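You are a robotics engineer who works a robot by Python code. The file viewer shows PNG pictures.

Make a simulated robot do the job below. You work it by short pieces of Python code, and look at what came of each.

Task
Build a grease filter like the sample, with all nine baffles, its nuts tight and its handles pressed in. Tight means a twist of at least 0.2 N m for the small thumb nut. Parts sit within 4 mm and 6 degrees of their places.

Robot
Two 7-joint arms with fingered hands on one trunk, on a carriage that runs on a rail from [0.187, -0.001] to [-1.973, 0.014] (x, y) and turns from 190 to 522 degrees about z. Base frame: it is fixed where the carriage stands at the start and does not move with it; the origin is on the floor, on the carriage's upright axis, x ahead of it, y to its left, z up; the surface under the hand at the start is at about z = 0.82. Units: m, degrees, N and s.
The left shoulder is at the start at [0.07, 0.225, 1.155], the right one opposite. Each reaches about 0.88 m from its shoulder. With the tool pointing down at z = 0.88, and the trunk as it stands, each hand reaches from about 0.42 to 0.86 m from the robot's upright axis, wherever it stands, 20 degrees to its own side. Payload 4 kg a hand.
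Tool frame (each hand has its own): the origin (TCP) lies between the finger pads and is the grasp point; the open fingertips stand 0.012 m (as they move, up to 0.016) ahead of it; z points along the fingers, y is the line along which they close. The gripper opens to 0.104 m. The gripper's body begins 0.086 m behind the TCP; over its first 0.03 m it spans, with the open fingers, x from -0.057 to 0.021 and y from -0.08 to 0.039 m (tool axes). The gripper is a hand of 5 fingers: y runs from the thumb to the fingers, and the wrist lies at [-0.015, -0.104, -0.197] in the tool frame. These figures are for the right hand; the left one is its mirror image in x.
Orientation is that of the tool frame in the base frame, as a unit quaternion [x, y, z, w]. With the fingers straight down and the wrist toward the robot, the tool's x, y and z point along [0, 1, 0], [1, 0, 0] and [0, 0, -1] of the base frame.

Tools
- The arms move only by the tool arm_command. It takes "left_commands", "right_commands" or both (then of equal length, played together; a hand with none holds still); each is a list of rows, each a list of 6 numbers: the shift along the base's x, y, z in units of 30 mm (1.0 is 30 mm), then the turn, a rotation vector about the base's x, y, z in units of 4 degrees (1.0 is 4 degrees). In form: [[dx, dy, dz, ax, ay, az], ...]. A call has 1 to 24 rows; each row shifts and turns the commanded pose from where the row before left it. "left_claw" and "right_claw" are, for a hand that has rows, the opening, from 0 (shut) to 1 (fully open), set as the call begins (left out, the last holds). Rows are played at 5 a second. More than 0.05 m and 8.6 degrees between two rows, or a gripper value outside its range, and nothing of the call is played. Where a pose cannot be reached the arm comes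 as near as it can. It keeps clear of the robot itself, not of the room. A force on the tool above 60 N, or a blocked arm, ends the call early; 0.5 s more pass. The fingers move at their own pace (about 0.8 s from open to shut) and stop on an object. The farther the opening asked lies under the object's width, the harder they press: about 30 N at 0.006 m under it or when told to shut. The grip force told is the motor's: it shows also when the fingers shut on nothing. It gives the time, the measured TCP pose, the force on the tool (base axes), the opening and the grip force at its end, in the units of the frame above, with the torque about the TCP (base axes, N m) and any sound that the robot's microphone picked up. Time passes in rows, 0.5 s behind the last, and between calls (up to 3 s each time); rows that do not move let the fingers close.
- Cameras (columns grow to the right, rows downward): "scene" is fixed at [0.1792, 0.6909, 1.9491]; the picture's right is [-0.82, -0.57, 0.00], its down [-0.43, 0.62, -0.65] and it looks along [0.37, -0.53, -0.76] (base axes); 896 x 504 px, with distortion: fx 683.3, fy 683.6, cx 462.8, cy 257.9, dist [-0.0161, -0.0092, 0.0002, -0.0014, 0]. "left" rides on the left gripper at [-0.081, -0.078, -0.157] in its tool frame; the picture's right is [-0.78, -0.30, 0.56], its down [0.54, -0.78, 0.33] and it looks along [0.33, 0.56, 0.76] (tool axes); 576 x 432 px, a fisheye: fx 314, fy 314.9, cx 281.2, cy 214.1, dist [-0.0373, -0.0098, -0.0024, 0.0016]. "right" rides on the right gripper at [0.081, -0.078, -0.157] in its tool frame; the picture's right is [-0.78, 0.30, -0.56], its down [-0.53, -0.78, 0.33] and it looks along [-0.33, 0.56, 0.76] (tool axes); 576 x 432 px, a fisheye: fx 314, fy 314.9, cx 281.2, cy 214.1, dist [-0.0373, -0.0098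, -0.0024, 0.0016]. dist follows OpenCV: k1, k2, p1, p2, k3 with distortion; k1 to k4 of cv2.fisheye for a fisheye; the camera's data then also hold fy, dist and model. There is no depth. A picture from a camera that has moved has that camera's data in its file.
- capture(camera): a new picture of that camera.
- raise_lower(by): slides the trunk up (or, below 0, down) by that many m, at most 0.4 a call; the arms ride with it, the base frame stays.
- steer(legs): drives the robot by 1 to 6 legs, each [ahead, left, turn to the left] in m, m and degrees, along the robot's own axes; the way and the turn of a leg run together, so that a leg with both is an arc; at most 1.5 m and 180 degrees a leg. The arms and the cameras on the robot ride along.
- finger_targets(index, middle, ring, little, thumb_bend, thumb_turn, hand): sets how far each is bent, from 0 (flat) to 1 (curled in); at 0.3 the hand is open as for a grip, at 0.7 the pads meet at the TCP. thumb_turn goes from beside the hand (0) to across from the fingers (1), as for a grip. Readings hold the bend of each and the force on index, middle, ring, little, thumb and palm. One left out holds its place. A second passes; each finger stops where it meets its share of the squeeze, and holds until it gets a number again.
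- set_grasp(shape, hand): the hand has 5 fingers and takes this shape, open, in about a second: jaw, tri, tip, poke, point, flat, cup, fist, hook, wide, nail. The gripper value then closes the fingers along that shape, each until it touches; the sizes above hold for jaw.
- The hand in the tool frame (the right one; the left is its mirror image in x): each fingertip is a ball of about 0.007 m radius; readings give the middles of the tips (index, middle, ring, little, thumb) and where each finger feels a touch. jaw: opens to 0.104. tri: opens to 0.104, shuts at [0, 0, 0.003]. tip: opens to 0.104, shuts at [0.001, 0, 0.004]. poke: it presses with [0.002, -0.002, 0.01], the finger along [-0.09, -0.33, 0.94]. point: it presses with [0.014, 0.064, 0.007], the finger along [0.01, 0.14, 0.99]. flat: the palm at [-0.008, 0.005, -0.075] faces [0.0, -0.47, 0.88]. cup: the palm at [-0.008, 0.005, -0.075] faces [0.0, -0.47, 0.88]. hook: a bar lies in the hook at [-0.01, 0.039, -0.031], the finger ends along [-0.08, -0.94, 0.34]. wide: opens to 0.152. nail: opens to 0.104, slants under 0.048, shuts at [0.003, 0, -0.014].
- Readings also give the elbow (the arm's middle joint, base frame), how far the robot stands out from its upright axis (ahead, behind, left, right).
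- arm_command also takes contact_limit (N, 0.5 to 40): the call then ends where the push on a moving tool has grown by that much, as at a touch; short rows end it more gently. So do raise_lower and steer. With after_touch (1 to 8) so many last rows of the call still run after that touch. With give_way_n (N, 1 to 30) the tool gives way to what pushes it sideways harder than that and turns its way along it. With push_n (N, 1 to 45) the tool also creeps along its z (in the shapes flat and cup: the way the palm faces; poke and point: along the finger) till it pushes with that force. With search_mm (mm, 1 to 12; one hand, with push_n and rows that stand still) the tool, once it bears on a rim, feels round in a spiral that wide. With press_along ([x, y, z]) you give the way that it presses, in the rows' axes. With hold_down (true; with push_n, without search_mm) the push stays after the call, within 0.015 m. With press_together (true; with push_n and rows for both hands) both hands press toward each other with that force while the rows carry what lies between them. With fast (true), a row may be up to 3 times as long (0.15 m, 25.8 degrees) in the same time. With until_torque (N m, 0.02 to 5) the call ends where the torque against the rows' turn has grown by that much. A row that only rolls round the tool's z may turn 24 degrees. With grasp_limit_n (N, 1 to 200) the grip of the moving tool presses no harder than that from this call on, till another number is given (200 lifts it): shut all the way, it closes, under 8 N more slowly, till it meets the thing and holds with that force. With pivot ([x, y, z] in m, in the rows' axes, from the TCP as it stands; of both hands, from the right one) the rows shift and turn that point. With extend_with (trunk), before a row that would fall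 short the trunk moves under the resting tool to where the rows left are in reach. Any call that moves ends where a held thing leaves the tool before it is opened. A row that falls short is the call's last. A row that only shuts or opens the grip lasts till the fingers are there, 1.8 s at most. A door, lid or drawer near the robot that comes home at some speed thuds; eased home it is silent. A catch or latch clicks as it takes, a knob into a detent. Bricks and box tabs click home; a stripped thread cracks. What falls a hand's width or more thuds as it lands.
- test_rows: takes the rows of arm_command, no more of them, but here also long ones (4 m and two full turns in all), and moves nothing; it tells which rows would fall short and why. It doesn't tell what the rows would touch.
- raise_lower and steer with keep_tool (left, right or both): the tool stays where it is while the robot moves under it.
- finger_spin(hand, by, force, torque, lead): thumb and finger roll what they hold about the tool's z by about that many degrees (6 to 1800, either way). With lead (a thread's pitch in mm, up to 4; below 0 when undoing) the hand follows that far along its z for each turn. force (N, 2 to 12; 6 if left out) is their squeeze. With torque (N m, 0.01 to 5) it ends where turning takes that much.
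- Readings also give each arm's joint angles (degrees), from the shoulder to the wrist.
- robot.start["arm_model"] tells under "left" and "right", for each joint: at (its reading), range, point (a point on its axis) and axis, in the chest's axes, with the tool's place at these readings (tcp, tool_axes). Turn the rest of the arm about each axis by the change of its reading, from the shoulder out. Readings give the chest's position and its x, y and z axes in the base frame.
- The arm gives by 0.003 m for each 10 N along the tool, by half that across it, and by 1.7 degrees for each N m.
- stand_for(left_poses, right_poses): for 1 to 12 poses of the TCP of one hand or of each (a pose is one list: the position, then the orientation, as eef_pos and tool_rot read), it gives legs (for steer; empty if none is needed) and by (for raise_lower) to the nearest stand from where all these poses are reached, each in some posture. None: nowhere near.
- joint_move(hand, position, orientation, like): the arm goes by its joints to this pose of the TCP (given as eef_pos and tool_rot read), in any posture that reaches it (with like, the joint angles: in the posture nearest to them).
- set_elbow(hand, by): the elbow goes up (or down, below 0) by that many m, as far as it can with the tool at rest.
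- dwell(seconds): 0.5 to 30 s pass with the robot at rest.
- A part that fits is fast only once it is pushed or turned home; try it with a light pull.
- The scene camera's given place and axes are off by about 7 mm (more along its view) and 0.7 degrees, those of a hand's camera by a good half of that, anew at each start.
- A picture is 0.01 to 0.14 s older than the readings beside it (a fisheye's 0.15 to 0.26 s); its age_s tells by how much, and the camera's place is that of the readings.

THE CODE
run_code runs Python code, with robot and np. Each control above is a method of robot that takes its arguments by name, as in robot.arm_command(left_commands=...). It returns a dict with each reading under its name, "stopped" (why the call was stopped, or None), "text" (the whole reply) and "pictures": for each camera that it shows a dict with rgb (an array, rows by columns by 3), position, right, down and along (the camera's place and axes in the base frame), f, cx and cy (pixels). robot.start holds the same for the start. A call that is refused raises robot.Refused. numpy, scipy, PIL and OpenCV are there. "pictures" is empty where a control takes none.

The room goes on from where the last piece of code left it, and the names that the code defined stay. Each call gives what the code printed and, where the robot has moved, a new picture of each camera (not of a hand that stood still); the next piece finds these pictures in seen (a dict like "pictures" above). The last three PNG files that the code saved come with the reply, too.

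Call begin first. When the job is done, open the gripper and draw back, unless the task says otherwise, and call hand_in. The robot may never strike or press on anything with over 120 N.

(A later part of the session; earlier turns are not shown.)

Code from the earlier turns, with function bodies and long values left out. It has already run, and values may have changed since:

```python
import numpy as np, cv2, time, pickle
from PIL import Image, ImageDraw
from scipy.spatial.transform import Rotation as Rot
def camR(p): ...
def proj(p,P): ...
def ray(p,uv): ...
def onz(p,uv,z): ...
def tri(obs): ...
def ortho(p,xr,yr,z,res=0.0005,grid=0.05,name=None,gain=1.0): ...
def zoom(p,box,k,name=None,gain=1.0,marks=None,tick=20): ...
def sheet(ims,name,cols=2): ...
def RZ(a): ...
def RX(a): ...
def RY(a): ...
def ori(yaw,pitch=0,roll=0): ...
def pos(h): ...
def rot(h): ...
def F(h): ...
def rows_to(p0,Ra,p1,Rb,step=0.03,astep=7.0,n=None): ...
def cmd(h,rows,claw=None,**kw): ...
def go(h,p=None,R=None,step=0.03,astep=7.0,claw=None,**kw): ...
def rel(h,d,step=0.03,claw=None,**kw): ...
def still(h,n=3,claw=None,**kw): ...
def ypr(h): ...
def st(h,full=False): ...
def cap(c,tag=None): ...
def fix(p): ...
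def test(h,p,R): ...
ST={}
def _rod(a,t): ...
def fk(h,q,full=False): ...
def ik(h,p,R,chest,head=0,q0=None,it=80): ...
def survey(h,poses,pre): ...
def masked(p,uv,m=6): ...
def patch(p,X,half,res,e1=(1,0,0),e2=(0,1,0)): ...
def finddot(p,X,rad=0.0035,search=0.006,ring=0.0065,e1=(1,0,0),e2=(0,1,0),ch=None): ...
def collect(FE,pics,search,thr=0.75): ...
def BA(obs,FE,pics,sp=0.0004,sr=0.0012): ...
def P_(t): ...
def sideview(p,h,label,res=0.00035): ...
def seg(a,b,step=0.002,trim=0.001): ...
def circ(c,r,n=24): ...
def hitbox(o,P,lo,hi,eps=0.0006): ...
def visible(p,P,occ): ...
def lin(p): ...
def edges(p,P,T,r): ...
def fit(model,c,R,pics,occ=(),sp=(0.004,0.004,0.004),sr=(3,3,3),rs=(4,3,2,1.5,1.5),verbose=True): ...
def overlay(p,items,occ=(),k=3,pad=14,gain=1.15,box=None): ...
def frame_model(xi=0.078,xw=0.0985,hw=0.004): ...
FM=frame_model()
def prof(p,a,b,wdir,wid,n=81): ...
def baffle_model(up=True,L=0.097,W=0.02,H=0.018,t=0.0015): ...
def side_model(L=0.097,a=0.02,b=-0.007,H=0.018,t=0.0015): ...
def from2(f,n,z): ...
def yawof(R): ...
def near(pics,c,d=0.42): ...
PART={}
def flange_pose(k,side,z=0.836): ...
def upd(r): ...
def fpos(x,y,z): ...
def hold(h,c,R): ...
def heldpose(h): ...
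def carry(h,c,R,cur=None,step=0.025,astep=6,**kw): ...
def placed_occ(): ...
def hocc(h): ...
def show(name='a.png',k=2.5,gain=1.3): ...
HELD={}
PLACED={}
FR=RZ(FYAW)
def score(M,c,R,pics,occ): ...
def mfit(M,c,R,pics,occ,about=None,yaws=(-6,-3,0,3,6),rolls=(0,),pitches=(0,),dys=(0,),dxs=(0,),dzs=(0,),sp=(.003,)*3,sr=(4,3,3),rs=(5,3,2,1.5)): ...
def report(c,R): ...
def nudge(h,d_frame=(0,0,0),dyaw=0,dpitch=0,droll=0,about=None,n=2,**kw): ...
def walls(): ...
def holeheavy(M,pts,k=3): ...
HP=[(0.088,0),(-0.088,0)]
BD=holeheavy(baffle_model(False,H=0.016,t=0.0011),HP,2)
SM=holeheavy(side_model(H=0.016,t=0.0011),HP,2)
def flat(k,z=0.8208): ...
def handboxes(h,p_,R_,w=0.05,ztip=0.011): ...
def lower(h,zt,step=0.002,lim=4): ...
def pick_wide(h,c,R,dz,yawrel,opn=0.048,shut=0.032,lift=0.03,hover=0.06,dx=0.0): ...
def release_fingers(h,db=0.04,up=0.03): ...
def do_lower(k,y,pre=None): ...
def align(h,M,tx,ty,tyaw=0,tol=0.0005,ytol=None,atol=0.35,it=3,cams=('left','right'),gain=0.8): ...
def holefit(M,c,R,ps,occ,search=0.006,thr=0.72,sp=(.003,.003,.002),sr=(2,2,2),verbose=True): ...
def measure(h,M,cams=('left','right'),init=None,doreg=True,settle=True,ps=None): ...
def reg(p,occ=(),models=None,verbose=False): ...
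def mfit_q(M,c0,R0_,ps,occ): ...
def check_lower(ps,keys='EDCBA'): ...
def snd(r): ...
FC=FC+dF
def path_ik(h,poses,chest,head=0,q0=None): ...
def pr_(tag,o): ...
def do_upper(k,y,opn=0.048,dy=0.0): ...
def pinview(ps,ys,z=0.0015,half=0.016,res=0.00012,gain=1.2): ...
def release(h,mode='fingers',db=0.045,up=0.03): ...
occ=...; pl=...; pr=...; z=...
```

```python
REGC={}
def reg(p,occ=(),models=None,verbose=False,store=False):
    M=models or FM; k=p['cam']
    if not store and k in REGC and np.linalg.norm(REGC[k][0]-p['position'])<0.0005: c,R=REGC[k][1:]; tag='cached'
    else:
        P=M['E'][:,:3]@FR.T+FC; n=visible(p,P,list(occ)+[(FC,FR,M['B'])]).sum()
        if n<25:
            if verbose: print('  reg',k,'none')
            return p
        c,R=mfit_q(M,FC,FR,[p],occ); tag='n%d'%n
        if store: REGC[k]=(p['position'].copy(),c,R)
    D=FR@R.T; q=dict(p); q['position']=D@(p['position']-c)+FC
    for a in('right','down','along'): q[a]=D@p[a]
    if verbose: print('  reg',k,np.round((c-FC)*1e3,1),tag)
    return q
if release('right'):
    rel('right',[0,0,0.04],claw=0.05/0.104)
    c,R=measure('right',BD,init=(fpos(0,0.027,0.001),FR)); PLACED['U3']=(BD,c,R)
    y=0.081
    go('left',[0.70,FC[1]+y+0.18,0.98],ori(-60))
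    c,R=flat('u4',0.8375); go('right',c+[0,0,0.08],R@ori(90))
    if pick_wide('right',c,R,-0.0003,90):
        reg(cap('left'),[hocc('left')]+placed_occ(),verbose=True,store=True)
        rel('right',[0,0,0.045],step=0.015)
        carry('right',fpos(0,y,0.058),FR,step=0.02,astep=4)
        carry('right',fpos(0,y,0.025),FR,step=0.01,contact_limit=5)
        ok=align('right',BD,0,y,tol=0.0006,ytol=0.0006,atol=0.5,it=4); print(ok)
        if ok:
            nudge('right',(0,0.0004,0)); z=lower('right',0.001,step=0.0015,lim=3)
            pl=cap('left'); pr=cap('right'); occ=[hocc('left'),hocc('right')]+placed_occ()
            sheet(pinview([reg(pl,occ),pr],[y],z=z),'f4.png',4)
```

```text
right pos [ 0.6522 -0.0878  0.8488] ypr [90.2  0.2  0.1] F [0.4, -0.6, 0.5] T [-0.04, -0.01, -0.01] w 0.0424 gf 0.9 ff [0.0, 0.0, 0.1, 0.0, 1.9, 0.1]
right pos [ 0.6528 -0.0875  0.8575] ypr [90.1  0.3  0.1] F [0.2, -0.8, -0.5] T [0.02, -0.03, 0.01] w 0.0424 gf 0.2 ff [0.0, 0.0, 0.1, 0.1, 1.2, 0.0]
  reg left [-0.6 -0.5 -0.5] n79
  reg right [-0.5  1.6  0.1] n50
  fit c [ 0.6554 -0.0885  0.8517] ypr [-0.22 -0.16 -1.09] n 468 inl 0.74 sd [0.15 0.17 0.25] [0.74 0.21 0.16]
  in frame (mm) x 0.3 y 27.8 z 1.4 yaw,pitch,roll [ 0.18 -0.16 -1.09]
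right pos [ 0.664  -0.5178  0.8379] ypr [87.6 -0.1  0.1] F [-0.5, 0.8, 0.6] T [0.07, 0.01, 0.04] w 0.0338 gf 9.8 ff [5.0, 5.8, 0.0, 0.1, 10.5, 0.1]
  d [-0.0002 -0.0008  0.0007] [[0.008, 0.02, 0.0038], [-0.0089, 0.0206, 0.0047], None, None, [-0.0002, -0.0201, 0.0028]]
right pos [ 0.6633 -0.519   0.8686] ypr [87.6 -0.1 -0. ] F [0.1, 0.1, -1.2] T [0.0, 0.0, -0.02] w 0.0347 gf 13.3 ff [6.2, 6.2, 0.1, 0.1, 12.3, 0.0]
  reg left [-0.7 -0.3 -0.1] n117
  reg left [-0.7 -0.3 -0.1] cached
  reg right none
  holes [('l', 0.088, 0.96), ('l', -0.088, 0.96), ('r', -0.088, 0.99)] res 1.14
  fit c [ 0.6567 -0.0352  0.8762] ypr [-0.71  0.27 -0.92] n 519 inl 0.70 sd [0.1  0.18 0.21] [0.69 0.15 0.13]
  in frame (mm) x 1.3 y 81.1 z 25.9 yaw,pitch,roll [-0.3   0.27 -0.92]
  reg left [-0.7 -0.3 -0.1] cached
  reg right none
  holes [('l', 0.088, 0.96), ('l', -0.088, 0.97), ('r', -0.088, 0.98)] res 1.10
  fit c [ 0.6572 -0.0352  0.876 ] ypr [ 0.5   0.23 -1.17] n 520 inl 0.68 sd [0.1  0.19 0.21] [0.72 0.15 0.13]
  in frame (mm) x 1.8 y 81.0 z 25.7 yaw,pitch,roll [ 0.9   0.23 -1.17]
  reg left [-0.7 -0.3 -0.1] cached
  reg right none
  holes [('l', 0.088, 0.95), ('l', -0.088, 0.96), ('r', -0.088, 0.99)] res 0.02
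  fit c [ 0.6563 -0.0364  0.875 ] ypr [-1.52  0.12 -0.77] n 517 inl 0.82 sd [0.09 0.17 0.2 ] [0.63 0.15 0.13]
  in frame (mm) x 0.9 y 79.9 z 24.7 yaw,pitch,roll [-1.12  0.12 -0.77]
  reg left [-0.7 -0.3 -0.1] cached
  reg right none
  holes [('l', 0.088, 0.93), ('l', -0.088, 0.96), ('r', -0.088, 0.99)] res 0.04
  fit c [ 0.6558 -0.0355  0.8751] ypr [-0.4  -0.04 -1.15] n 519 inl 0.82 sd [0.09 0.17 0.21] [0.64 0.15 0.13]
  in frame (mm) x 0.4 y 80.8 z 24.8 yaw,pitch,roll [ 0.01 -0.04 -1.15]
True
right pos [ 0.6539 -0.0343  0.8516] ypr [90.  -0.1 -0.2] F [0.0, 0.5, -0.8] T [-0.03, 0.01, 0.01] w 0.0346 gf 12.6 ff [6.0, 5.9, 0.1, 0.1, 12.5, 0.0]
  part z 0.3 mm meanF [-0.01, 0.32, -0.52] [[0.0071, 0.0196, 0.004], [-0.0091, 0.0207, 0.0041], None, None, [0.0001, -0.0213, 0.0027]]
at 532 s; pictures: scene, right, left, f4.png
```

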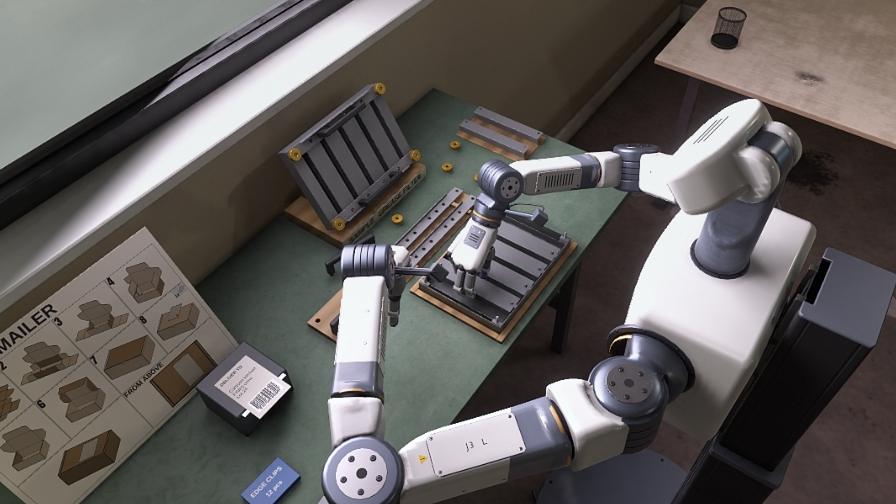

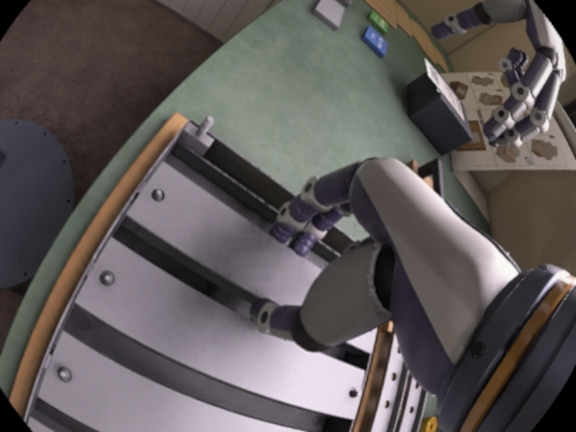

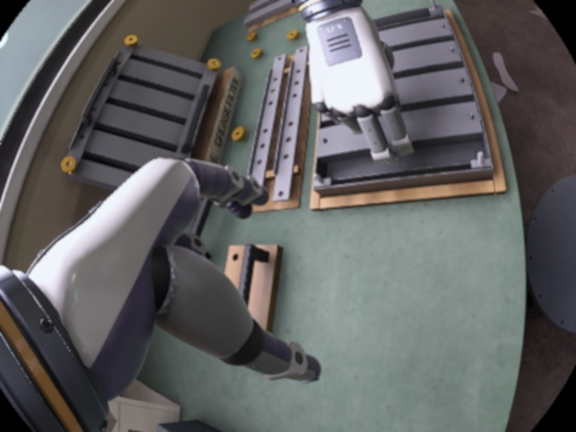

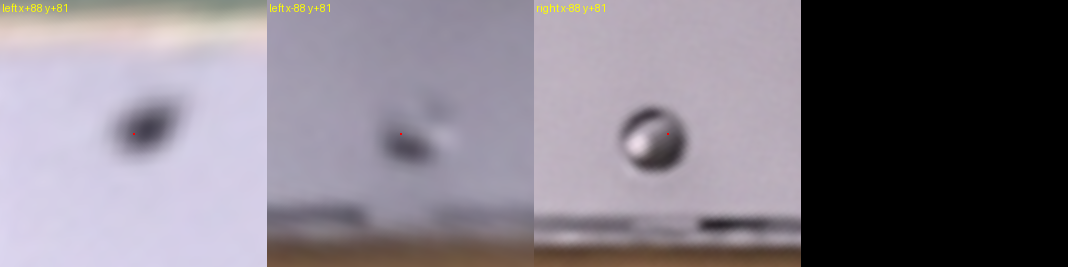

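```python
rel('right',[0,0,-0.001],step=0.0005,contact_limit=3)
if release('right'):
    rel('right',[0,0,0.05],claw=0.05/0.104)
    c,R=measure('right',BD,init=(fpos(0,0.081,0.001),FR)); PLACED['U4']=(BD,c,R)
    go('right',[0.68,-0.40,0.97],ori(30),claw=1.0)
    A=survey('right',[([0.80,-0.55,0.93],(0,25,0)),([0.88,-0.60,0.94],(20,10,0)),([0.88,-0.40,0.95],(-55,5,0))],'RC')
    for k in('c1','c2'): PART[k]=mfit(SM,*PART[k],A+[P_('RA1'),P_('RA2')],[],yaws=(0,),rolls=(-3,3),sp=(.002,)*3,sr=(4,1,1))
    sheet([overlay(p,[(SM,)+PART['c1'],(SM,)+PART['c2']],k=3,gain=1.4,pad=25) for p in A],'g.png',3)
```

```text
right pos [ 0.654  -0.0344  0.8513] ypr [90.  -0.1 -0.2] F [-0.4, 0.0, -0.9] T [0.0, -0.02, -0.01] w 0.0425 gf 1.3 ff [0.1, 0.0, 0.1, 0.1, 2.2, 0.0]
right pos [ 0.6544 -0.0348  0.8612] ypr [90.  -0.  -0.2] F [-0.2, -0.2, -0.9] T [-0.03, 0.0, -0.01] w 0.0412 gf 0.1 ff [0.0, 0.0, 0.1, 0.0, 0.0, 0.1]
  reg left [-0.7 -0.3 -0.1] cached
  reg right none
  fit c [ 0.6564 -0.034   0.8524] ypr [-0.58  0.37 -0.95] n 463 inl 0.67 sd [0.16 0.17 0.26] [0.72 0.23 0.17]
  in frame (mm) x 1.0 y 82.3 z 2.1 yaw,pitch,roll [-0.17  0.37 -0.95]
RC0 [ 0.8009 -0.5501  0.9298] [-0.4 24.7 -0.3]
RC1 [ 0.878  -0.5961  0.9402] [20.  10.2  0.2]
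RC2 [ 0.8817 -0.4045  0.9509] [-54.9   5.3  -0.1]
  fit c [ 0.8825 -0.465   0.8479] ypr [-0.32 -0.24 -3.12] n 1681 inl 0.80 sd [0.1  0.06 0.15] [0.71 0.07 0.05]
  fit c [ 0.882  -0.5301  0.8478] ypr [-0.3  -0.29 -3.91] n 1854 inl 0.75 sd [0.1  0.07 0.15] [0.55 0.08 0.05]
at 556 s; pictures: scene, right
```

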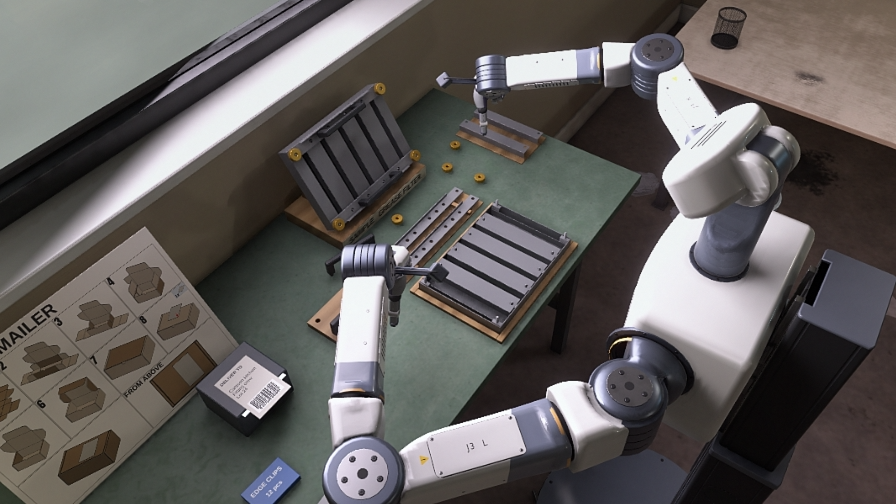

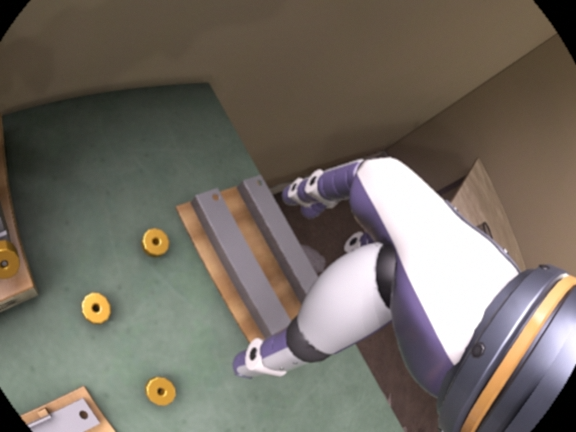

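```python
print(Image.open('g.png').size)
ims=[overlay(p,[(SM,)+PART['c1'],(SM,)+PART['c2']],k=3,gain=1.5,pad=20) for p in A[:2]]
sheet(ims,'g2.png',2); print(Image.open('g2.png').size)
```

```text
(2286, 705)
(1494, 675)
at 556 s; pictures: g2.png
```

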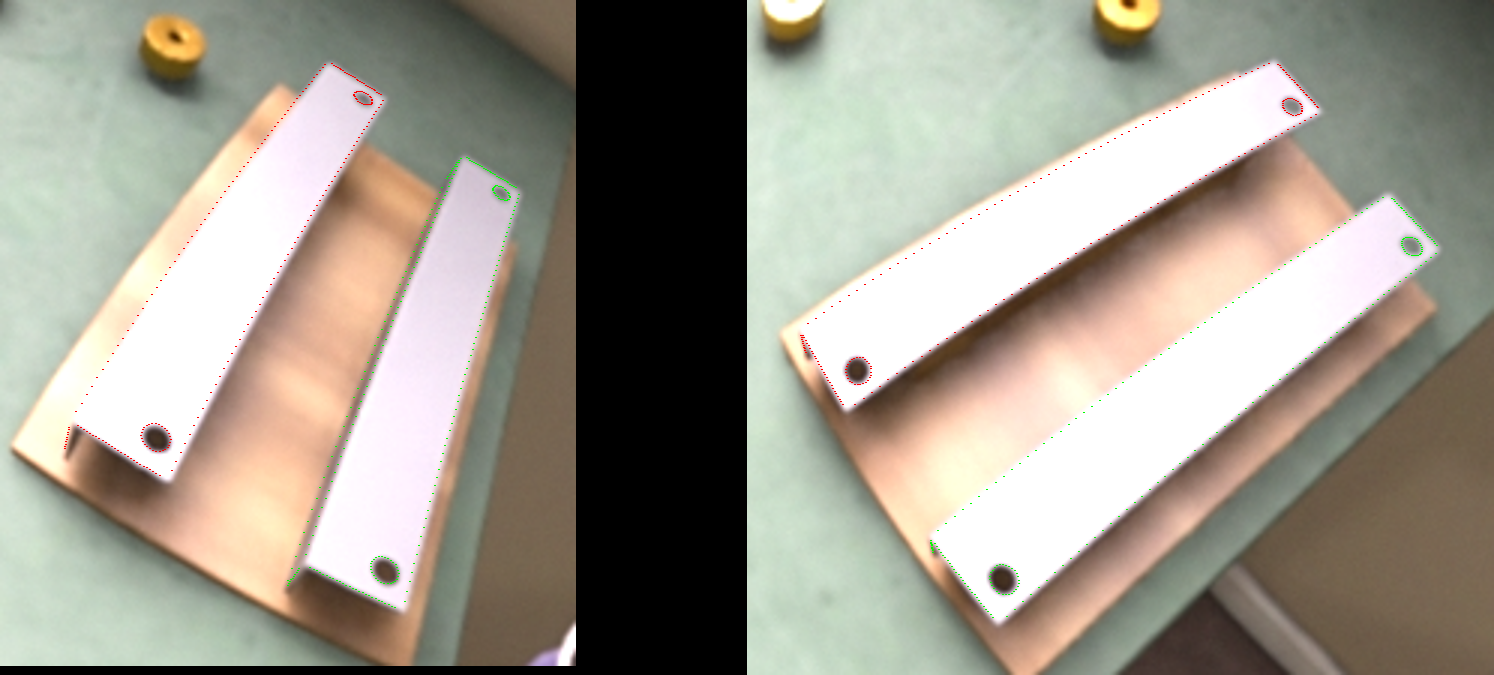

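```python
for H in(0.016,0.019,0.021,0.023,0.027):
    print(H,end=''); fit(side_model(H=H,t=0.0011),*PART['c1'],A+[P_('RA0'),P_('RA2')],sp=(.001,)*3,sr=(3,1,1),rs=(1.5,1.5))
def side_grasp(k):
    c,R=PART[k]; R=RZ(yawof(R))@RX(-3.5); Rh=R@ori(-90,8)
    g=c+R@np.array([0,-0.007,-0.0012])-Rh@np.array([0,0.013,0.004]); return c,R,g,Rh
c,R,g,Rh=side_grasp('c2'); print(g)
print(test('right',g+[0,0,0.05],Rh).split('\n')[0]); print(test('right',g,Rh).split('\n')[0])
go('right',g+[0,0,0.06],Rh,claw=0.037/0.104); go('right',g+[0,0,0.022],Rh,step=0.01); still('right',2); st('right',1)
p=cap('right'); c2,R2=mfit(SM,c,R,[p],[hocc('right')],yaws=(-1,1),dxs=(-.002,0,.002),sp=(.003,.003,.001),sr=(1,.3,1.5))
overlay(p,[(SM,c2,R2)],k=3).save('h.png')
```

```text
0.016  fit c [ 0.8826 -0.4651  0.8478] ypr [-0.31 -0.25 -3.77] n 1155 inl 0.73 sd [0.14 0.08 0.17] [0.66 0.09 0.07]
0.019  fit c [ 0.8825 -0.4652  0.8481] ypr [-0.35 -0.22 -4.92] n 1165 inl 0.79 sd [0.14 0.08 0.16] [0.6  0.09 0.07]
0.021  fit c [ 0.8824 -0.4652  0.8481] ypr [-0.36 -0.21 -5.28] n 1175 inl 0.72 sd [0.14 0.08 0.17] [0.63 0.09 0.07]
0.023  fit c [ 0.8825 -0.4652  0.848 ] ypr [-0.33 -0.22 -4.43] n 1180 inl 0.72 sd [0.14 0.08 0.17] [0.64 0.09 0.07]
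0.027  fit c [ 0.8825 -0.4652  0.848 ] ypr [-0.33 -0.23 -4.36] n 1196 inl 0.72 sd [0.14 0.08 0.17] [0.61 0.09 0.07]
[ 0.88206615 -0.52359376  0.84832465]
every row is in reach
every row is in reach
right pos [ 0.8822 -0.5249  0.8692] ypr [-90.2  11.7  -0.2] F [-0.2, -0.3, 0.4] T [0.03, -0.01, -0.01] w 0.0361 gf 0.0 ff [0.0, 0.0, 0.1, 0.1, 0.1, 0.1]
   j [85.3, 30.4, -109.8, 34.5, 57.2, -82.2, 103.9] elbow [0.5601, -0.3751, 1.1244] chest [0.1847, -0.0018, 1.1552] 
   tips [[0.008, 0.0262, 0.0041], [-0.0088, 0.0244, 0.0043], [-0.0248, -0.0066, -0.057], [-0.0361, -0.0074, -0.0625], [0.0003, -0.0261, 0.0021]] [0.56, 0.56, 0.95, 0.96, 0.56, 1.0]
  fit c [ 0.8813 -0.5299  0.8488] ypr [-0.21 -0.09 -3.7 ] n 201 inl 0.78 sd [0.14 0.63 0.86] [0.77 0.29 0.33]
at 562 s; pictures: scene, right, h.png
```

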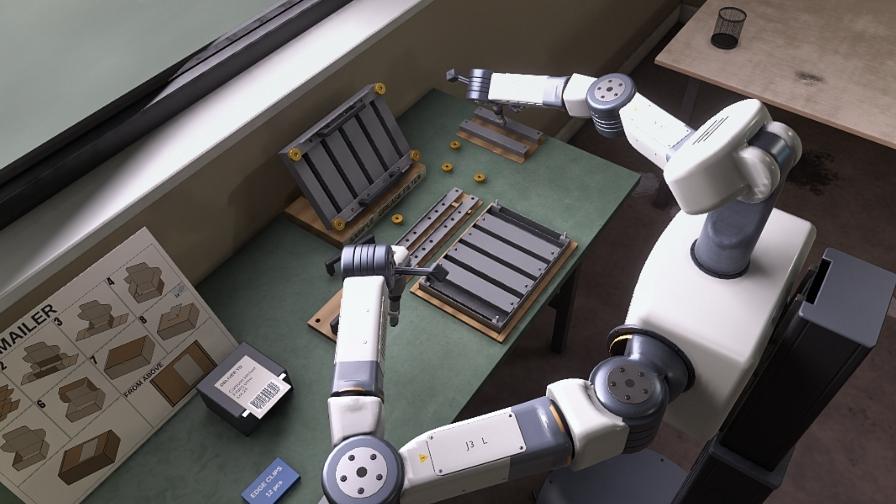

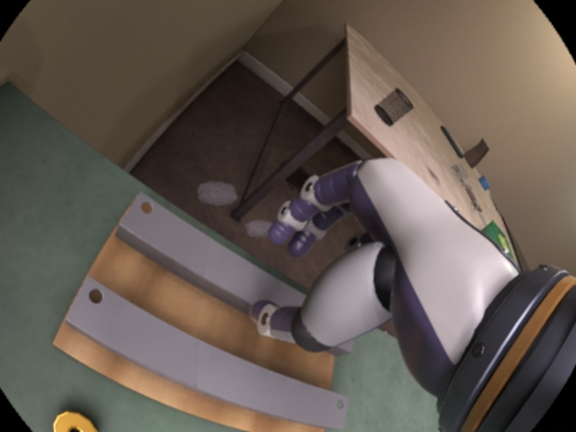

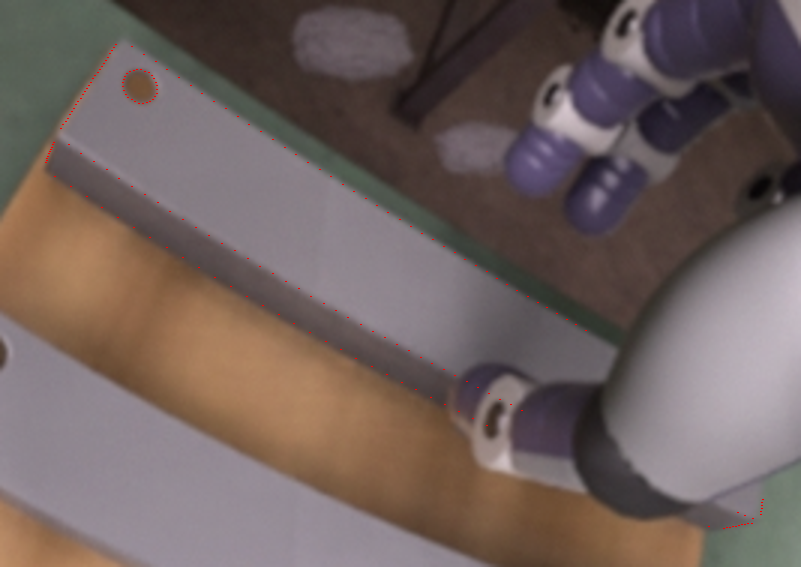

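```python
SM=holeheavy(side_model(H=0.0185,t=0.0011),HP,2); SM['H']=BD['H']
def side_pick(k,c,R,g,Rh):
    r=go('right',g,Rh,step=0.003,contact_limit=3); still('right',1); st('right'); print('d',np.round(pos('right')-g,4))
    dz=(g-pos('right'))[2]
    if abs(dz)>0.001: rel('right',[0,0,dz*0.6]); st('right')
    still('right',5,claw=0.0195/0.104); st('right',1); print(ST.get('right_touch'))
    if ST['right_finger_force']<4: return False
    a=Rh.T@(c-g); HELD['right']=(a,Rh.T@R)
    rel('right',[0,0,0.008],step=0.002); st('right'); print(ST.get('right_touch')); return True
if side_pick('c2',c,R,g+[-0.0005,0,0.0003],Rh):
    c3,R3=measure('right',SM,cams=('right',),doreg=False); show('h2.png',k=3)
```

```text
right pos [ 0.8821 -0.522   0.8505] ypr [-90.2  11.7  -0.2] F [0.4, -0.5, 0.9] T [-0.01, 0.0, 0.01] w 0.0361 gf 0.0 ff [0.0, 0.0, 0.1, 0.0, 0.1, 0.1]
d [0.0005 0.0016 0.0019]
right pos [ 0.8799 -0.5238  0.8487] ypr [-90.2  11.7  -0.2] F [-0.2, 0.0, 0.3] T [0.01, 0.02, 0.02] w 0.0361 gf 0.2 ff [0.1, 0.0, 0.0, 0.1, 0.0, 0.1]
  STOP: stopped in row 5 (right hand): the held thing left the tool; the commanded pose is now the measured one
right pos [ 0.8801 -0.524   0.8491] ypr [-90.2  11.8  -0.2] F [0.9, -1.0, 2.0] T [-0.04, 0.02, 0.0] w 0.019 gf 0.0 ff [0.8, 1.6, 0.0, 0.0, 0.0, 0.1]
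   j [83.0, 29.5, -109.3, 32.8, 56.7, -80.6, 104.6] elbow [0.5582, -0.3758, 1.1113] chest [0.1845, -0.0018, 1.1552] 
   tips [[0.0087, 0.0166, 0.0037], [-0.0081, 0.0166, 0.0043], [-0.0244, -0.0066, -0.0553], [-0.0361, -0.0074, -0.0625], [0.0002, -0.0167, 0.0029]] [0.62, 0.62, 0.95, 0.96, 0.63, 1.0]
[[0.0086, 0.0132, 0.0079], [-0.0078, 0.0127, 0.0087], None, None, None]
at 569 s; pictures: scene, right
```

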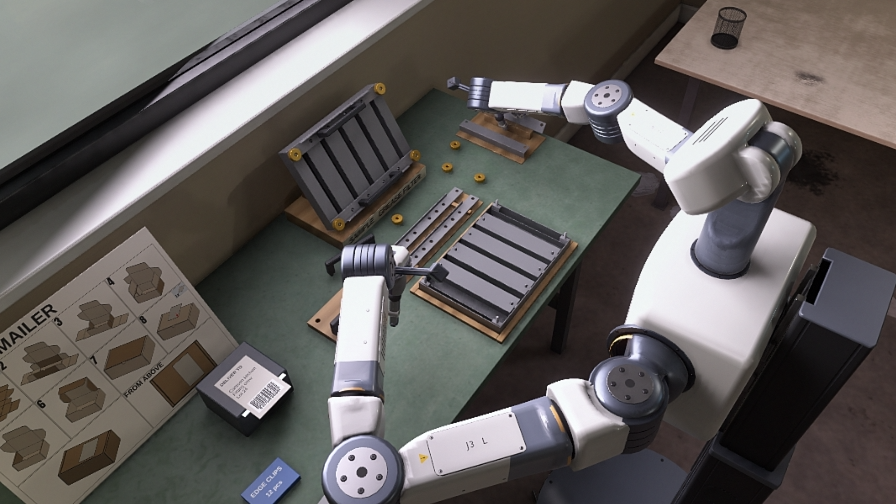

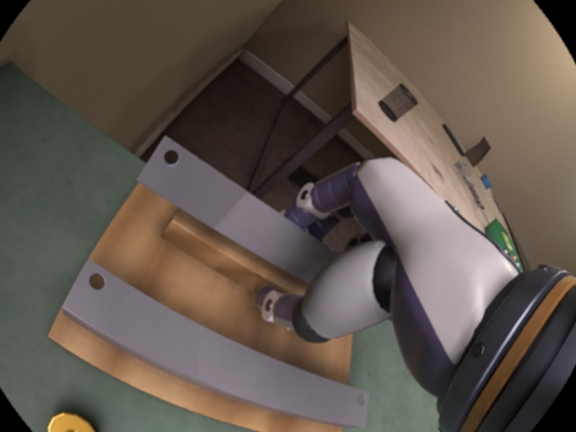

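```python
p=cap('right'); ps=cap('scene')
sheet([zoom(p,(110,120,380,350),3.5,gain=1.7),zoom(ps,(450,90,560,170),8,gain=1.5)],'i.png',2)
st('right')
```

```text
right pos [ 0.8801 -0.524   0.8491] ypr [-90.2  11.8  -0.2] F [0.9, -1.0, 2.0] T [-0.04, 0.02, 0.0] w 0.019 gf 0.0 ff [0.8, 1.6, 0.0, 0.0, 0.0, 0.1]
at 571 s; pictures: i.png
```

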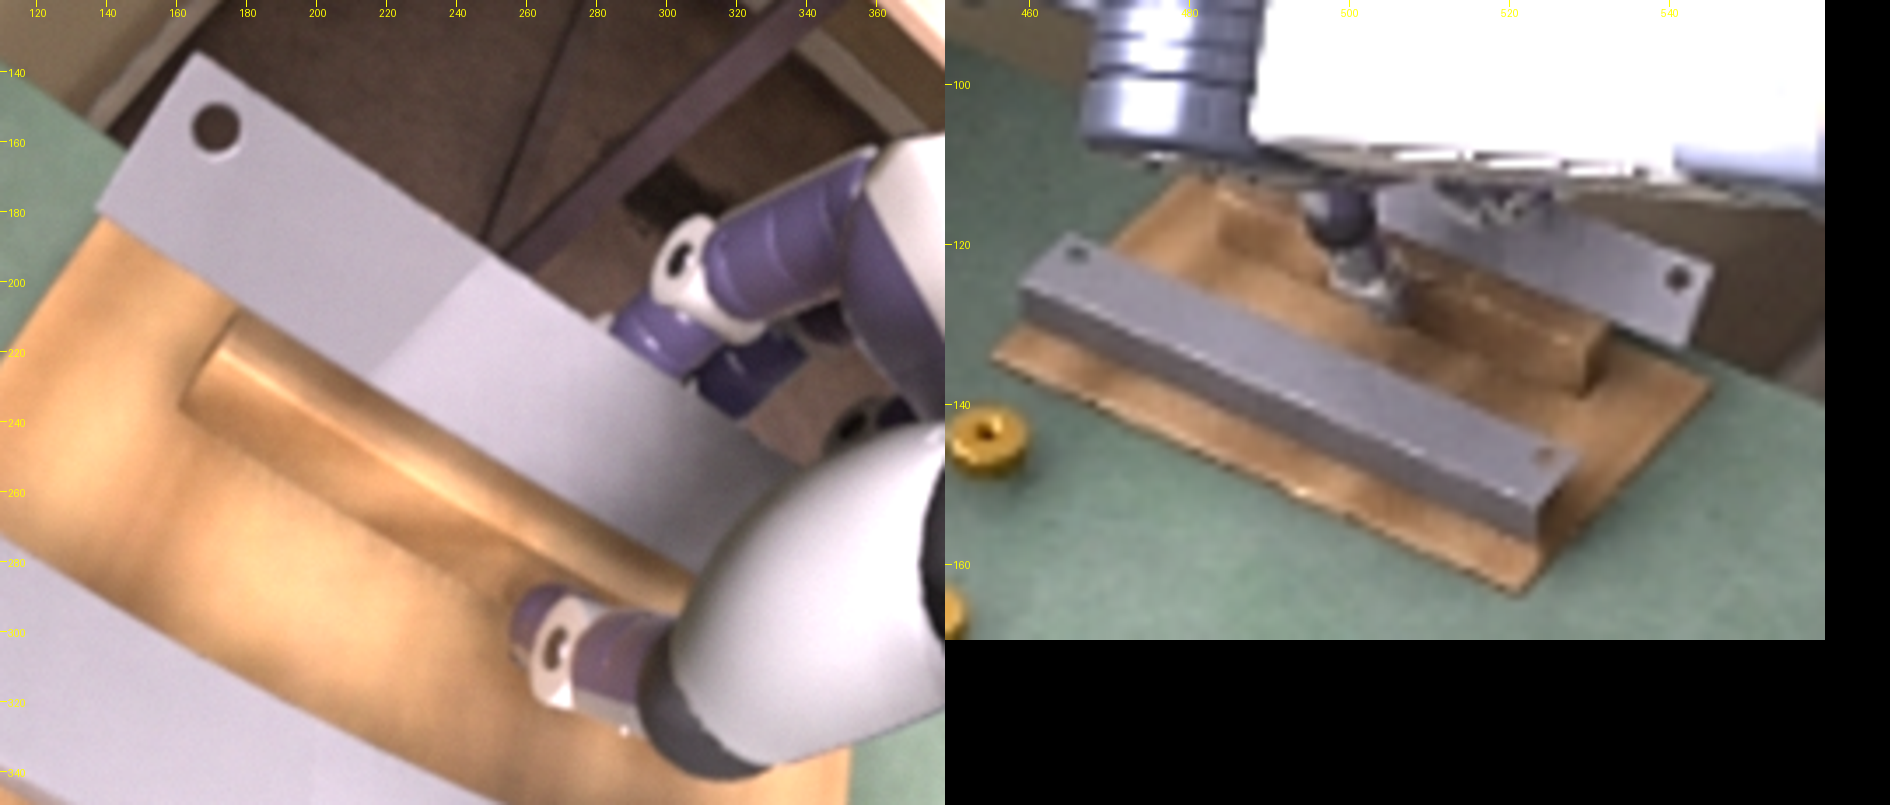

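```python
X,e=tri([(p,(171,156)),(ps,(541,124))]); print('hole',X,e)
for nm,a,b in(('corner free',(165,134),(545.3,122.8)),('corner bend',(137,179),(542.2,132.7)),('rib bottom',(160.5,235),(529.5,139)),('rib top',(171,221),(529.8,134))):
    print(nm,*tri([(p,a),(ps,b)]))
res=[]
for roll in(-60,-75,-90):
    R=RX(roll); c=X+[0.088,0,0]
    res.append(mfit(SM,c,R,[p,ps],[hocc('right')],yaws=(-2,0,2),sp=(.003,)*3,sr=(10,2,3),about=X))
c,R=res[1]
sheet([overlay(p,[(SM,c,R)],k=3,gain=1.6),overlay(ps,[(SM,c,R)],k=8,gain=1.4)],'j.png',2)
tips=np.array(ST['right_fingertips'])@rot('right').T+pos('right'); print(np.round(tips,4))
print([np.round(np.array(t)@rot('right').T+pos('right'),4) for t in ST['right_touch'] if t])
```

```text
hole [ 0.99102175 -0.91555823  0.51689757] [array([ 5.3, -5.5]), array([-2.8,  4.3])]
corner free [ 1.05377192 -1.08552027  0.39278012] [array([ 1.5, -1.9]), array([-0.8,  1.7])]
corner bend [ 1.00141763 -0.87707076  0.48101737] [array([ 21.7, -10.7]), array([-13.4,   9.2])]
rib bottom [ 0.91970934 -0.66782579  0.64867296] [array([ 22. , -12.4]), array([-9.7,  7. ])]
rib top [ 0.92220828 -0.68640665  0.65531093] [array([ 17. , -11.4]), array([-7.3,  6.5])]
  fit c [ 1.0772 -0.9238  0.5189] ypr [  2.92  -1.49 -76.31] n 528 inl 0.17 sd [1.23 2.33 2.14] [5.4  1.47 1.83]
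  fit c [ 1.0785 -0.9148  0.5176] ypr [   1.73   -0.52 -105.11] n 539 inl 0.16 sd [0.73 2.36 2.29] [4.61 1.5  1.79]
  fit c [ 1.0793 -0.9158  0.5152] ypr [   1.53   -0.26 -110.08] n 540 inl 0.17 sd [0.7  2.34 2.27] [4.24 1.51 1.8 ]
[[ 0.8887 -0.541   0.8488]
 [ 0.8719 -0.5411  0.8483]
 [ 0.856  -0.5061  0.902 ]
 [ 0.8443 -0.5038  0.9089]
 [ 0.8803 -0.5082  0.8428]]
[array([ 0.8886, -0.5386,  0.844 ]), array([ 0.8722, -0.5382,  0.8432])]
at 571 s; pictures: j.png
```

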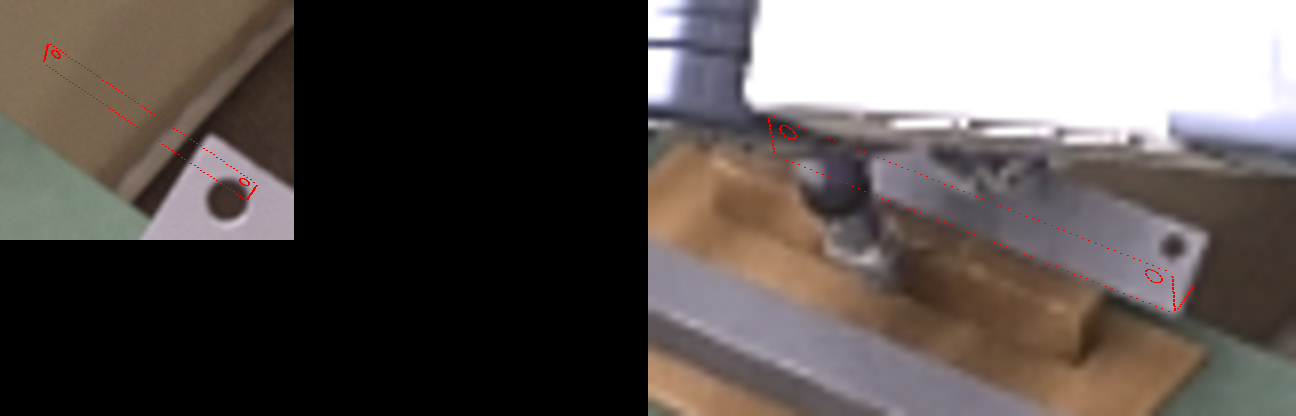

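```python
from scipy.optimize import least_squares
def ptfit(obs,c,R,sig=(.005,.01,.01,.5,.05,.1)):
    pose=lambda x:(c+x[:3],Rot.from_rotvec(x[3:]).as_matrix()@R)
    def f(x):
        a,b=pose(x); return np.r_[np.concatenate([(proj(p,a+b@np.array(H))-uv)/0.5 for p,H,uv in obs]),x/np.array(sig)]
    s=least_squares(f,np.zeros(6),x_scale=0.001); print('res',np.round(f(s.x)[:-6]*.5,1)); return pose(s.x)
obs=[(p,(0.088,0,0),(171,156)),(p,(0.097,-0.007,0),(165,134)),(p,(0.097,0.02,0),(137,179)),(ps,(-0.088,0,0),(541,124)),(ps,(-0.097,-0.007,0),(545.3,122.8)),(ps,(-0.097,0.02,0),(542.2,132.7))]
c,R=ptfit(obs,np.array([0.882,-0.535,0.86]),RX(-70))
c,R=fit(SM,c,R,[p,ps],occ=[hocc('right')],sp=(.002,)*3,sr=(6,1,1),rs=(2,1.5))
for nm,q in(('free edge',(0,-0.007,0)),('bend',(0,0.02,0)),('flange tip',(0,0.02,-0.0185)),('com',(0,0.0118,-0.0038))): print(nm,np.round(c+R@np.array(q),4))
def onx(p,uv,x): v=ray(p,uv); return p['position']+v*(x-p['position'][0])/v[0]
b=onz(p,(160.5,235),0.829); print('rib bottom far',b,'top',onx(p,(171,221),b[0]),'meets piece',onx(p,(177,210),b[0]))
sheet([overlay(p,[(SM,c,R)],k=3,gain=1.6),overlay(ps,[(SM,c,R)],k=8,gain=1.4)],'j.png',2)
```

```text
res [ 0.4 -0.2 -0.2  0.5 -0.2 -0.2  0.2 -0.   0.1 -0.3 -0.5  0.1]
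  fit c [ 0.8823 -0.5373  0.87  ] ypr [  3.74  -2.59 -54.32] n 327 inl 0.89 sd [0.14 0.87 0.82] [2.66 0.56 0.47]
free edge [ 0.8823 -0.5414  0.8757]
bend [ 0.8823 -0.5256  0.8538]
flange tip [ 0.8837 -0.5406  0.843 ]
com [ 0.8826 -0.5335  0.8582]
rib bottom far [ 0.95120547 -0.51765002  0.829     ] top [ 0.95120547 -0.51691265  0.8477874 ] meets piece [ 0.95120547 -0.52574381  0.84744845]
at 571 s; pictures: j.png
```

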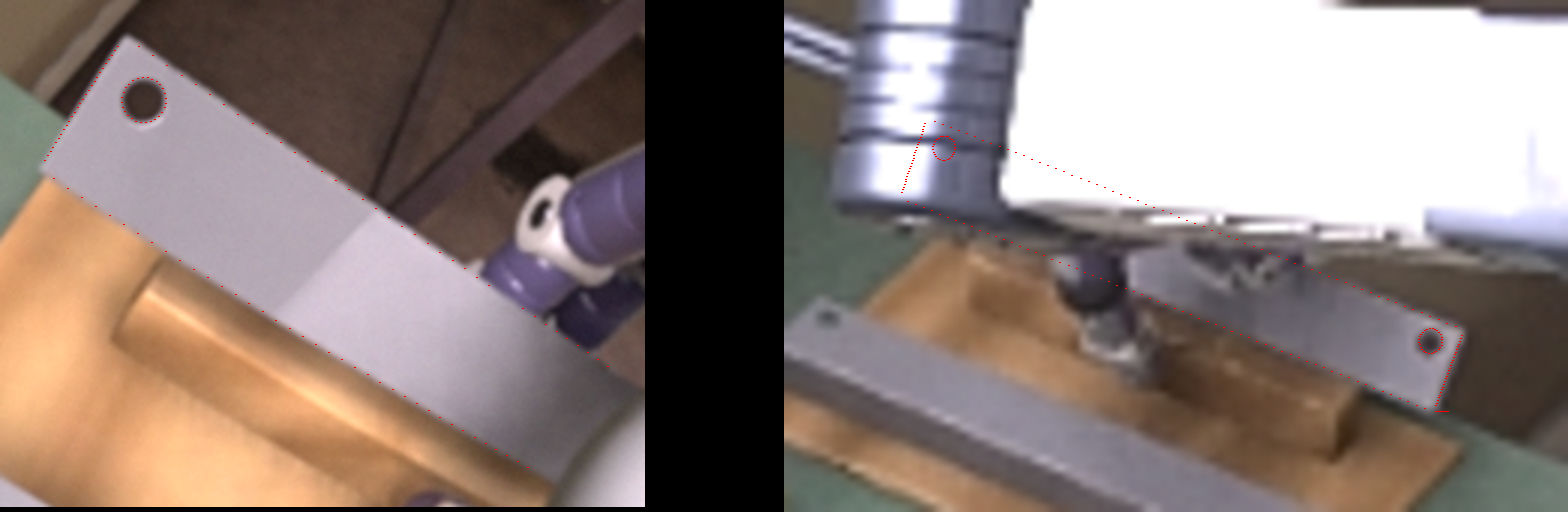

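```python
print('rib top corners near end',onz(ps,(529.8,134),0.8475),onz(ps,(532,129.3),0.8475))
CS=[c,R]
def sidestate(roll_try=(0,-8),h='right'):
    p=cap(h); c,R=CS
    best=[]
    for dr in roll_try:
        piv=c+R@np.array([0,0.02,-0.012]); D=RX(dr)
        try: a,b=fit(SM,piv+D@(c-piv),D@R,[p],occ=[hocc(h)],sp=(.002,.002,.002),sr=(8,1,2),rs=(7,5,3,2,1.5),verbose=False)
        except Exception as e: continue
        best.append((score(SM,a,b,[p],[hocc(h)]),a,b))
    s,c,R=max(best,key=lambda t:t[0]); CS[:]=[c,R]
    f=lambda q:np.round((c+R@np.array(q))[1:],4)
    t=[np.round((np.array(t)@rot(h).T+pos(h))[1:],4) for t in (ST.get(h+'_touch') or []) if t]
    print('ypr',np.round(Rot.from_matrix(R).as_euler('ZYX',degrees=True),1),'s %.2f'%s,'bend',f((0,.02,0)),'tip',f((0,.02,-.0185)),'com',f((0,.0118,-.0038)),'| tcp',np.round(pos(h)[1:],4),ST[h+'_finger forces'][:2],ST[h+'_finger forces'][4],t)
    return p
sidestate()
for i in range(4):
    f=sum(ST['right_finger forces'][:2])
    dz=0.0006+np.clip(0.00015*(f-2.5),-0.0003,0.0006)
    cmd('right',[[0,0.0008/0.03,dz/0.03,0,0,0],[0]*6]); p=sidestate()
    if sum(ST['right_finger forces'][:2])<0.3 or sum(ST['right_finger forces'][:2])>9: break
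overlay(p,[(SM,)+tuple(CS)],k=3,gain=1.6,box=(110,110,380,350)).save('k.png')
```

```text
rib top corners near end [ 0.80928125 -0.51388077  0.8475    ] [ 0.81416313 -0.53295056  0.8475    ]
ypr [  3.7  -2.2 -56.4] s 0.95 bend [-0.5249  0.8549] tip [-0.5402  0.8447] com [-0.5326  0.8596] | tcp [-0.524   0.8491] [0.8, 1.6] 0.0 [array([-0.5386,  0.844 ]), array([-0.5382,  0.8432])]
ypr [  3.6  -1.8 -56.9] s 0.94 bend [-0.5245  0.8533] tip [-0.54    0.8432] com [-0.5322  0.8581] | tcp [-0.5235  0.85  ] [1.6, 2.2] 0.0 [array([-0.5378,  0.8444]), array([-0.5399,  0.8446])]
ypr [  3.4  -2.  -52.4] s 0.94 bend [-0.5237  0.855 ] tip [-0.5383  0.8437] com [-0.5317  0.8592] | tcp [-0.5229  0.8514] [1.5, 2.0] 0.0 [array([-0.5372,  0.8466]), array([-0.5373,  0.846 ])]
ypr [  3.1  -1.8 -54.3] s 0.97 bend [-0.5245  0.8542] tip [-0.5395  0.8435] com [-0.5323  0.8587] | tcp [-0.5214  0.8518] [1.1, 1.9] 0.1 [array([-0.536 ,  0.8466]), array([-0.5373,  0.8444])]
ypr [  3.3  -1.8 -54.4] s 0.18 bend [-0.5245  0.8546] tip [-0.5395  0.8439] com [-0.5324  0.8591] | tcp [-0.5209  0.8535] [0.4, 4.1] 0.1 [array([-0.5357,  0.847 ]), array([-0.5366,  0.8464])]
at 577 s; pictures: scene, right, k.png
```

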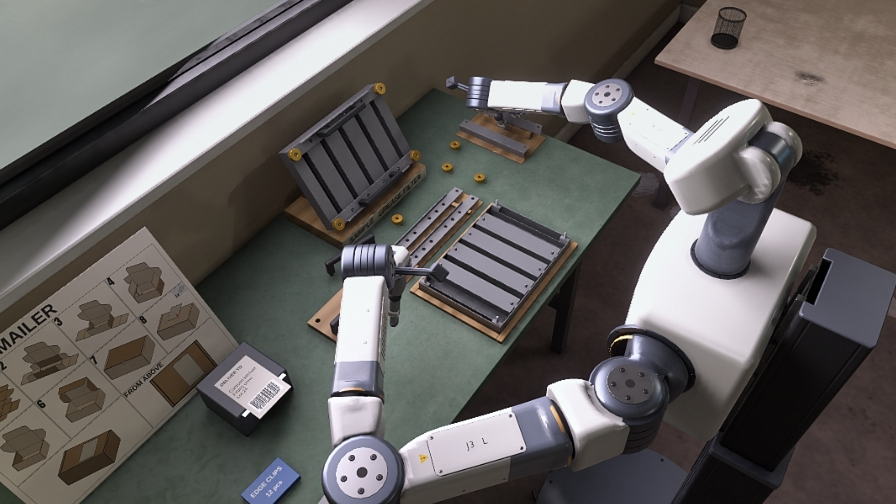

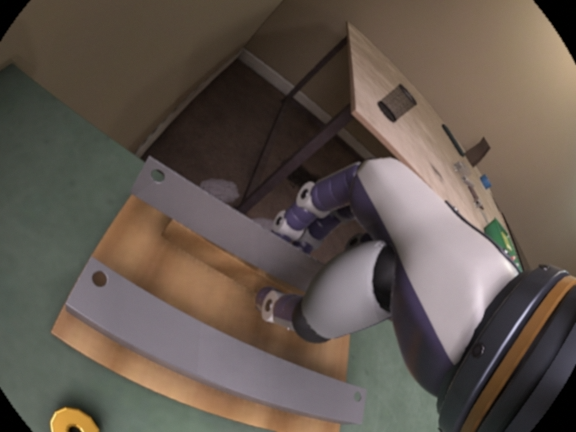

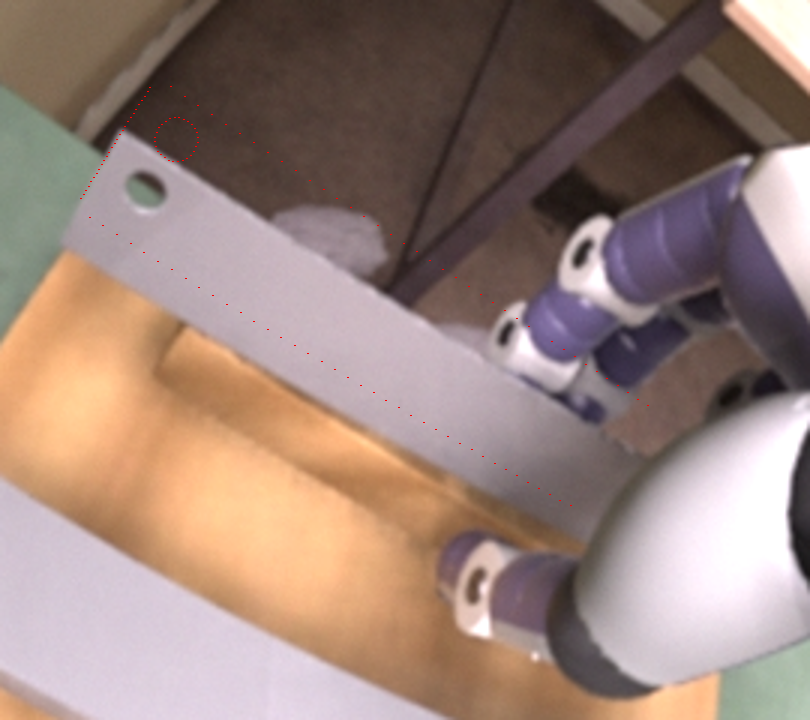

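```python
ps=cap('scene')
R=RZ(3)@RX(-88); c=np.array([0.882,-0.521,0.8475+0.02])
c,R,o=holefit(SM,c,R,[p,ps],[hocc('right')],search=0.008,sp=(.003,.004,.001),sr=(3,.5,3))
c,R=mfit(SM,c,R,[p,ps],[hocc('right')],yaws=(-2,0,2),rolls=(-6,6),sp=(.002,.003,.002),sr=(8,1,3)); CS[:]=[c,R]
for x in(-0.07,0,0.07):
    print([ (nm,np.round((c+R@np.array(q))[1:],4)) for nm,q in(('bend',(x,0.02,0)),('tip',(x,0.02,-0.0185)),('com',(x,0.0118,-0.0038)))])
sheet([overlay(p,[(SM,c,R)],k=3,gain=1.6),overlay(ps,[(SM,c,R)],k=8,gain=1.4)],'j2.png',2)
```

```text
holes [('s', -0.088, 0.88)] res 0.08
  fit c [ 0.8835 -0.5226  0.8679] ypr [  0.2   -0.42 -76.28] n 333 inl 0.58 sd [0.19 1.07 1.11] [1.44 0.56 0.51]
[('bend', array([-0.5181,  0.8479])), ('tip', array([-0.5361,  0.8436])), ('com', array([-0.5237,  0.855 ]))]
[('bend', array([-0.5178,  0.8485])), ('tip', array([-0.5358,  0.8441])), ('com', array([-0.5235,  0.8555]))]
[('bend', array([-0.5176,  0.849 ])), ('tip', array([-0.5356,  0.8446])), ('com', array([-0.5232,  0.856 ]))]
at 579 s; pictures: j2.png
```

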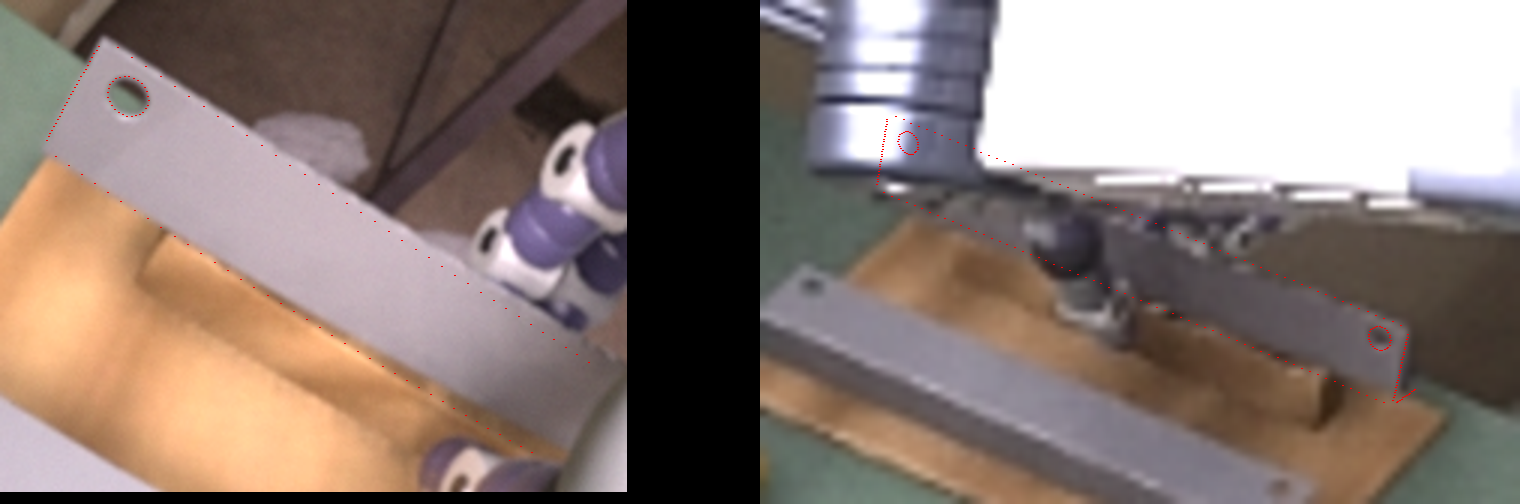

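```python
arm=(np.zeros(3),np.eye(3),[((0.5,-0.50,0.93),(0.93,-0.36,1.2))])
best=[]
for yaw in(0,3,6):
  for roll in(-92,-84,-76):
    for y0 in(-0.522,-0.519,-0.516):
        R=RZ(yaw)@RX(roll); c=np.array([0.8835,y0,0.8475])-R@np.array([0,0.02,0])
        a,b=fit(SM,c,R,[p,ps],occ=[hocc('right'),arm],sp=(.002,.003,.002),sr=(6,1,3),rs=(4,3,2,1.5),verbose=False)
        best.append((score(SM,a,b,[p,ps],[hocc('right'),arm]),a,b))
best.sort(key=lambda t:-t[0])
for s,c,R in best[:4]: print('%.2f'%s,np.round(Rot.from_matrix(R).as_euler('ZYX',degrees=True),1),[ (nm,np.round((c+R@np.array(q))[1:],4)) for nm,q in(('bend',(0,0.02,0)),('tip',(0,0.02,-0.0185)),('com',(0,0.0118,-0.0038)))])
s,c,R=best[0]; CS[:]=[c,R]
sheet([overlay(p,[(SM,c,R)],k=3,gain=1.6),overlay(ps,[(SM,c,R)],k=8,gain=1.4,occ=[arm],box=(470,105,560,150))],'j3.png',2)
```

```text
0.74 [  2.9  -0.2 -74.4] [('bend', array([-0.5221,  0.8482])), ('tip', array([-0.5399,  0.8432])), ('com', array([-0.528 ,  0.8551]))]
0.74 [  2.6  -0.1 -75.5] [('bend', array([-0.5212,  0.8494])), ('tip', array([-0.5391,  0.8447])), ('com', array([-0.5269,  0.8564]))]
0.71 [ -0.7  -0.4 -79.4] [('bend', array([-0.5175,  0.8481])), ('tip', array([-0.5357,  0.8448])), ('com', array([-0.5227,  0.8555]))]
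0.64 [  0.5  -0.6 -84.1] [('bend', array([-0.5203,  0.8485])), ('tip', array([-0.5387,  0.8467])), ('com', array([-0.5249,  0.8563]))]
at 579 s; pictures: j3.png
```

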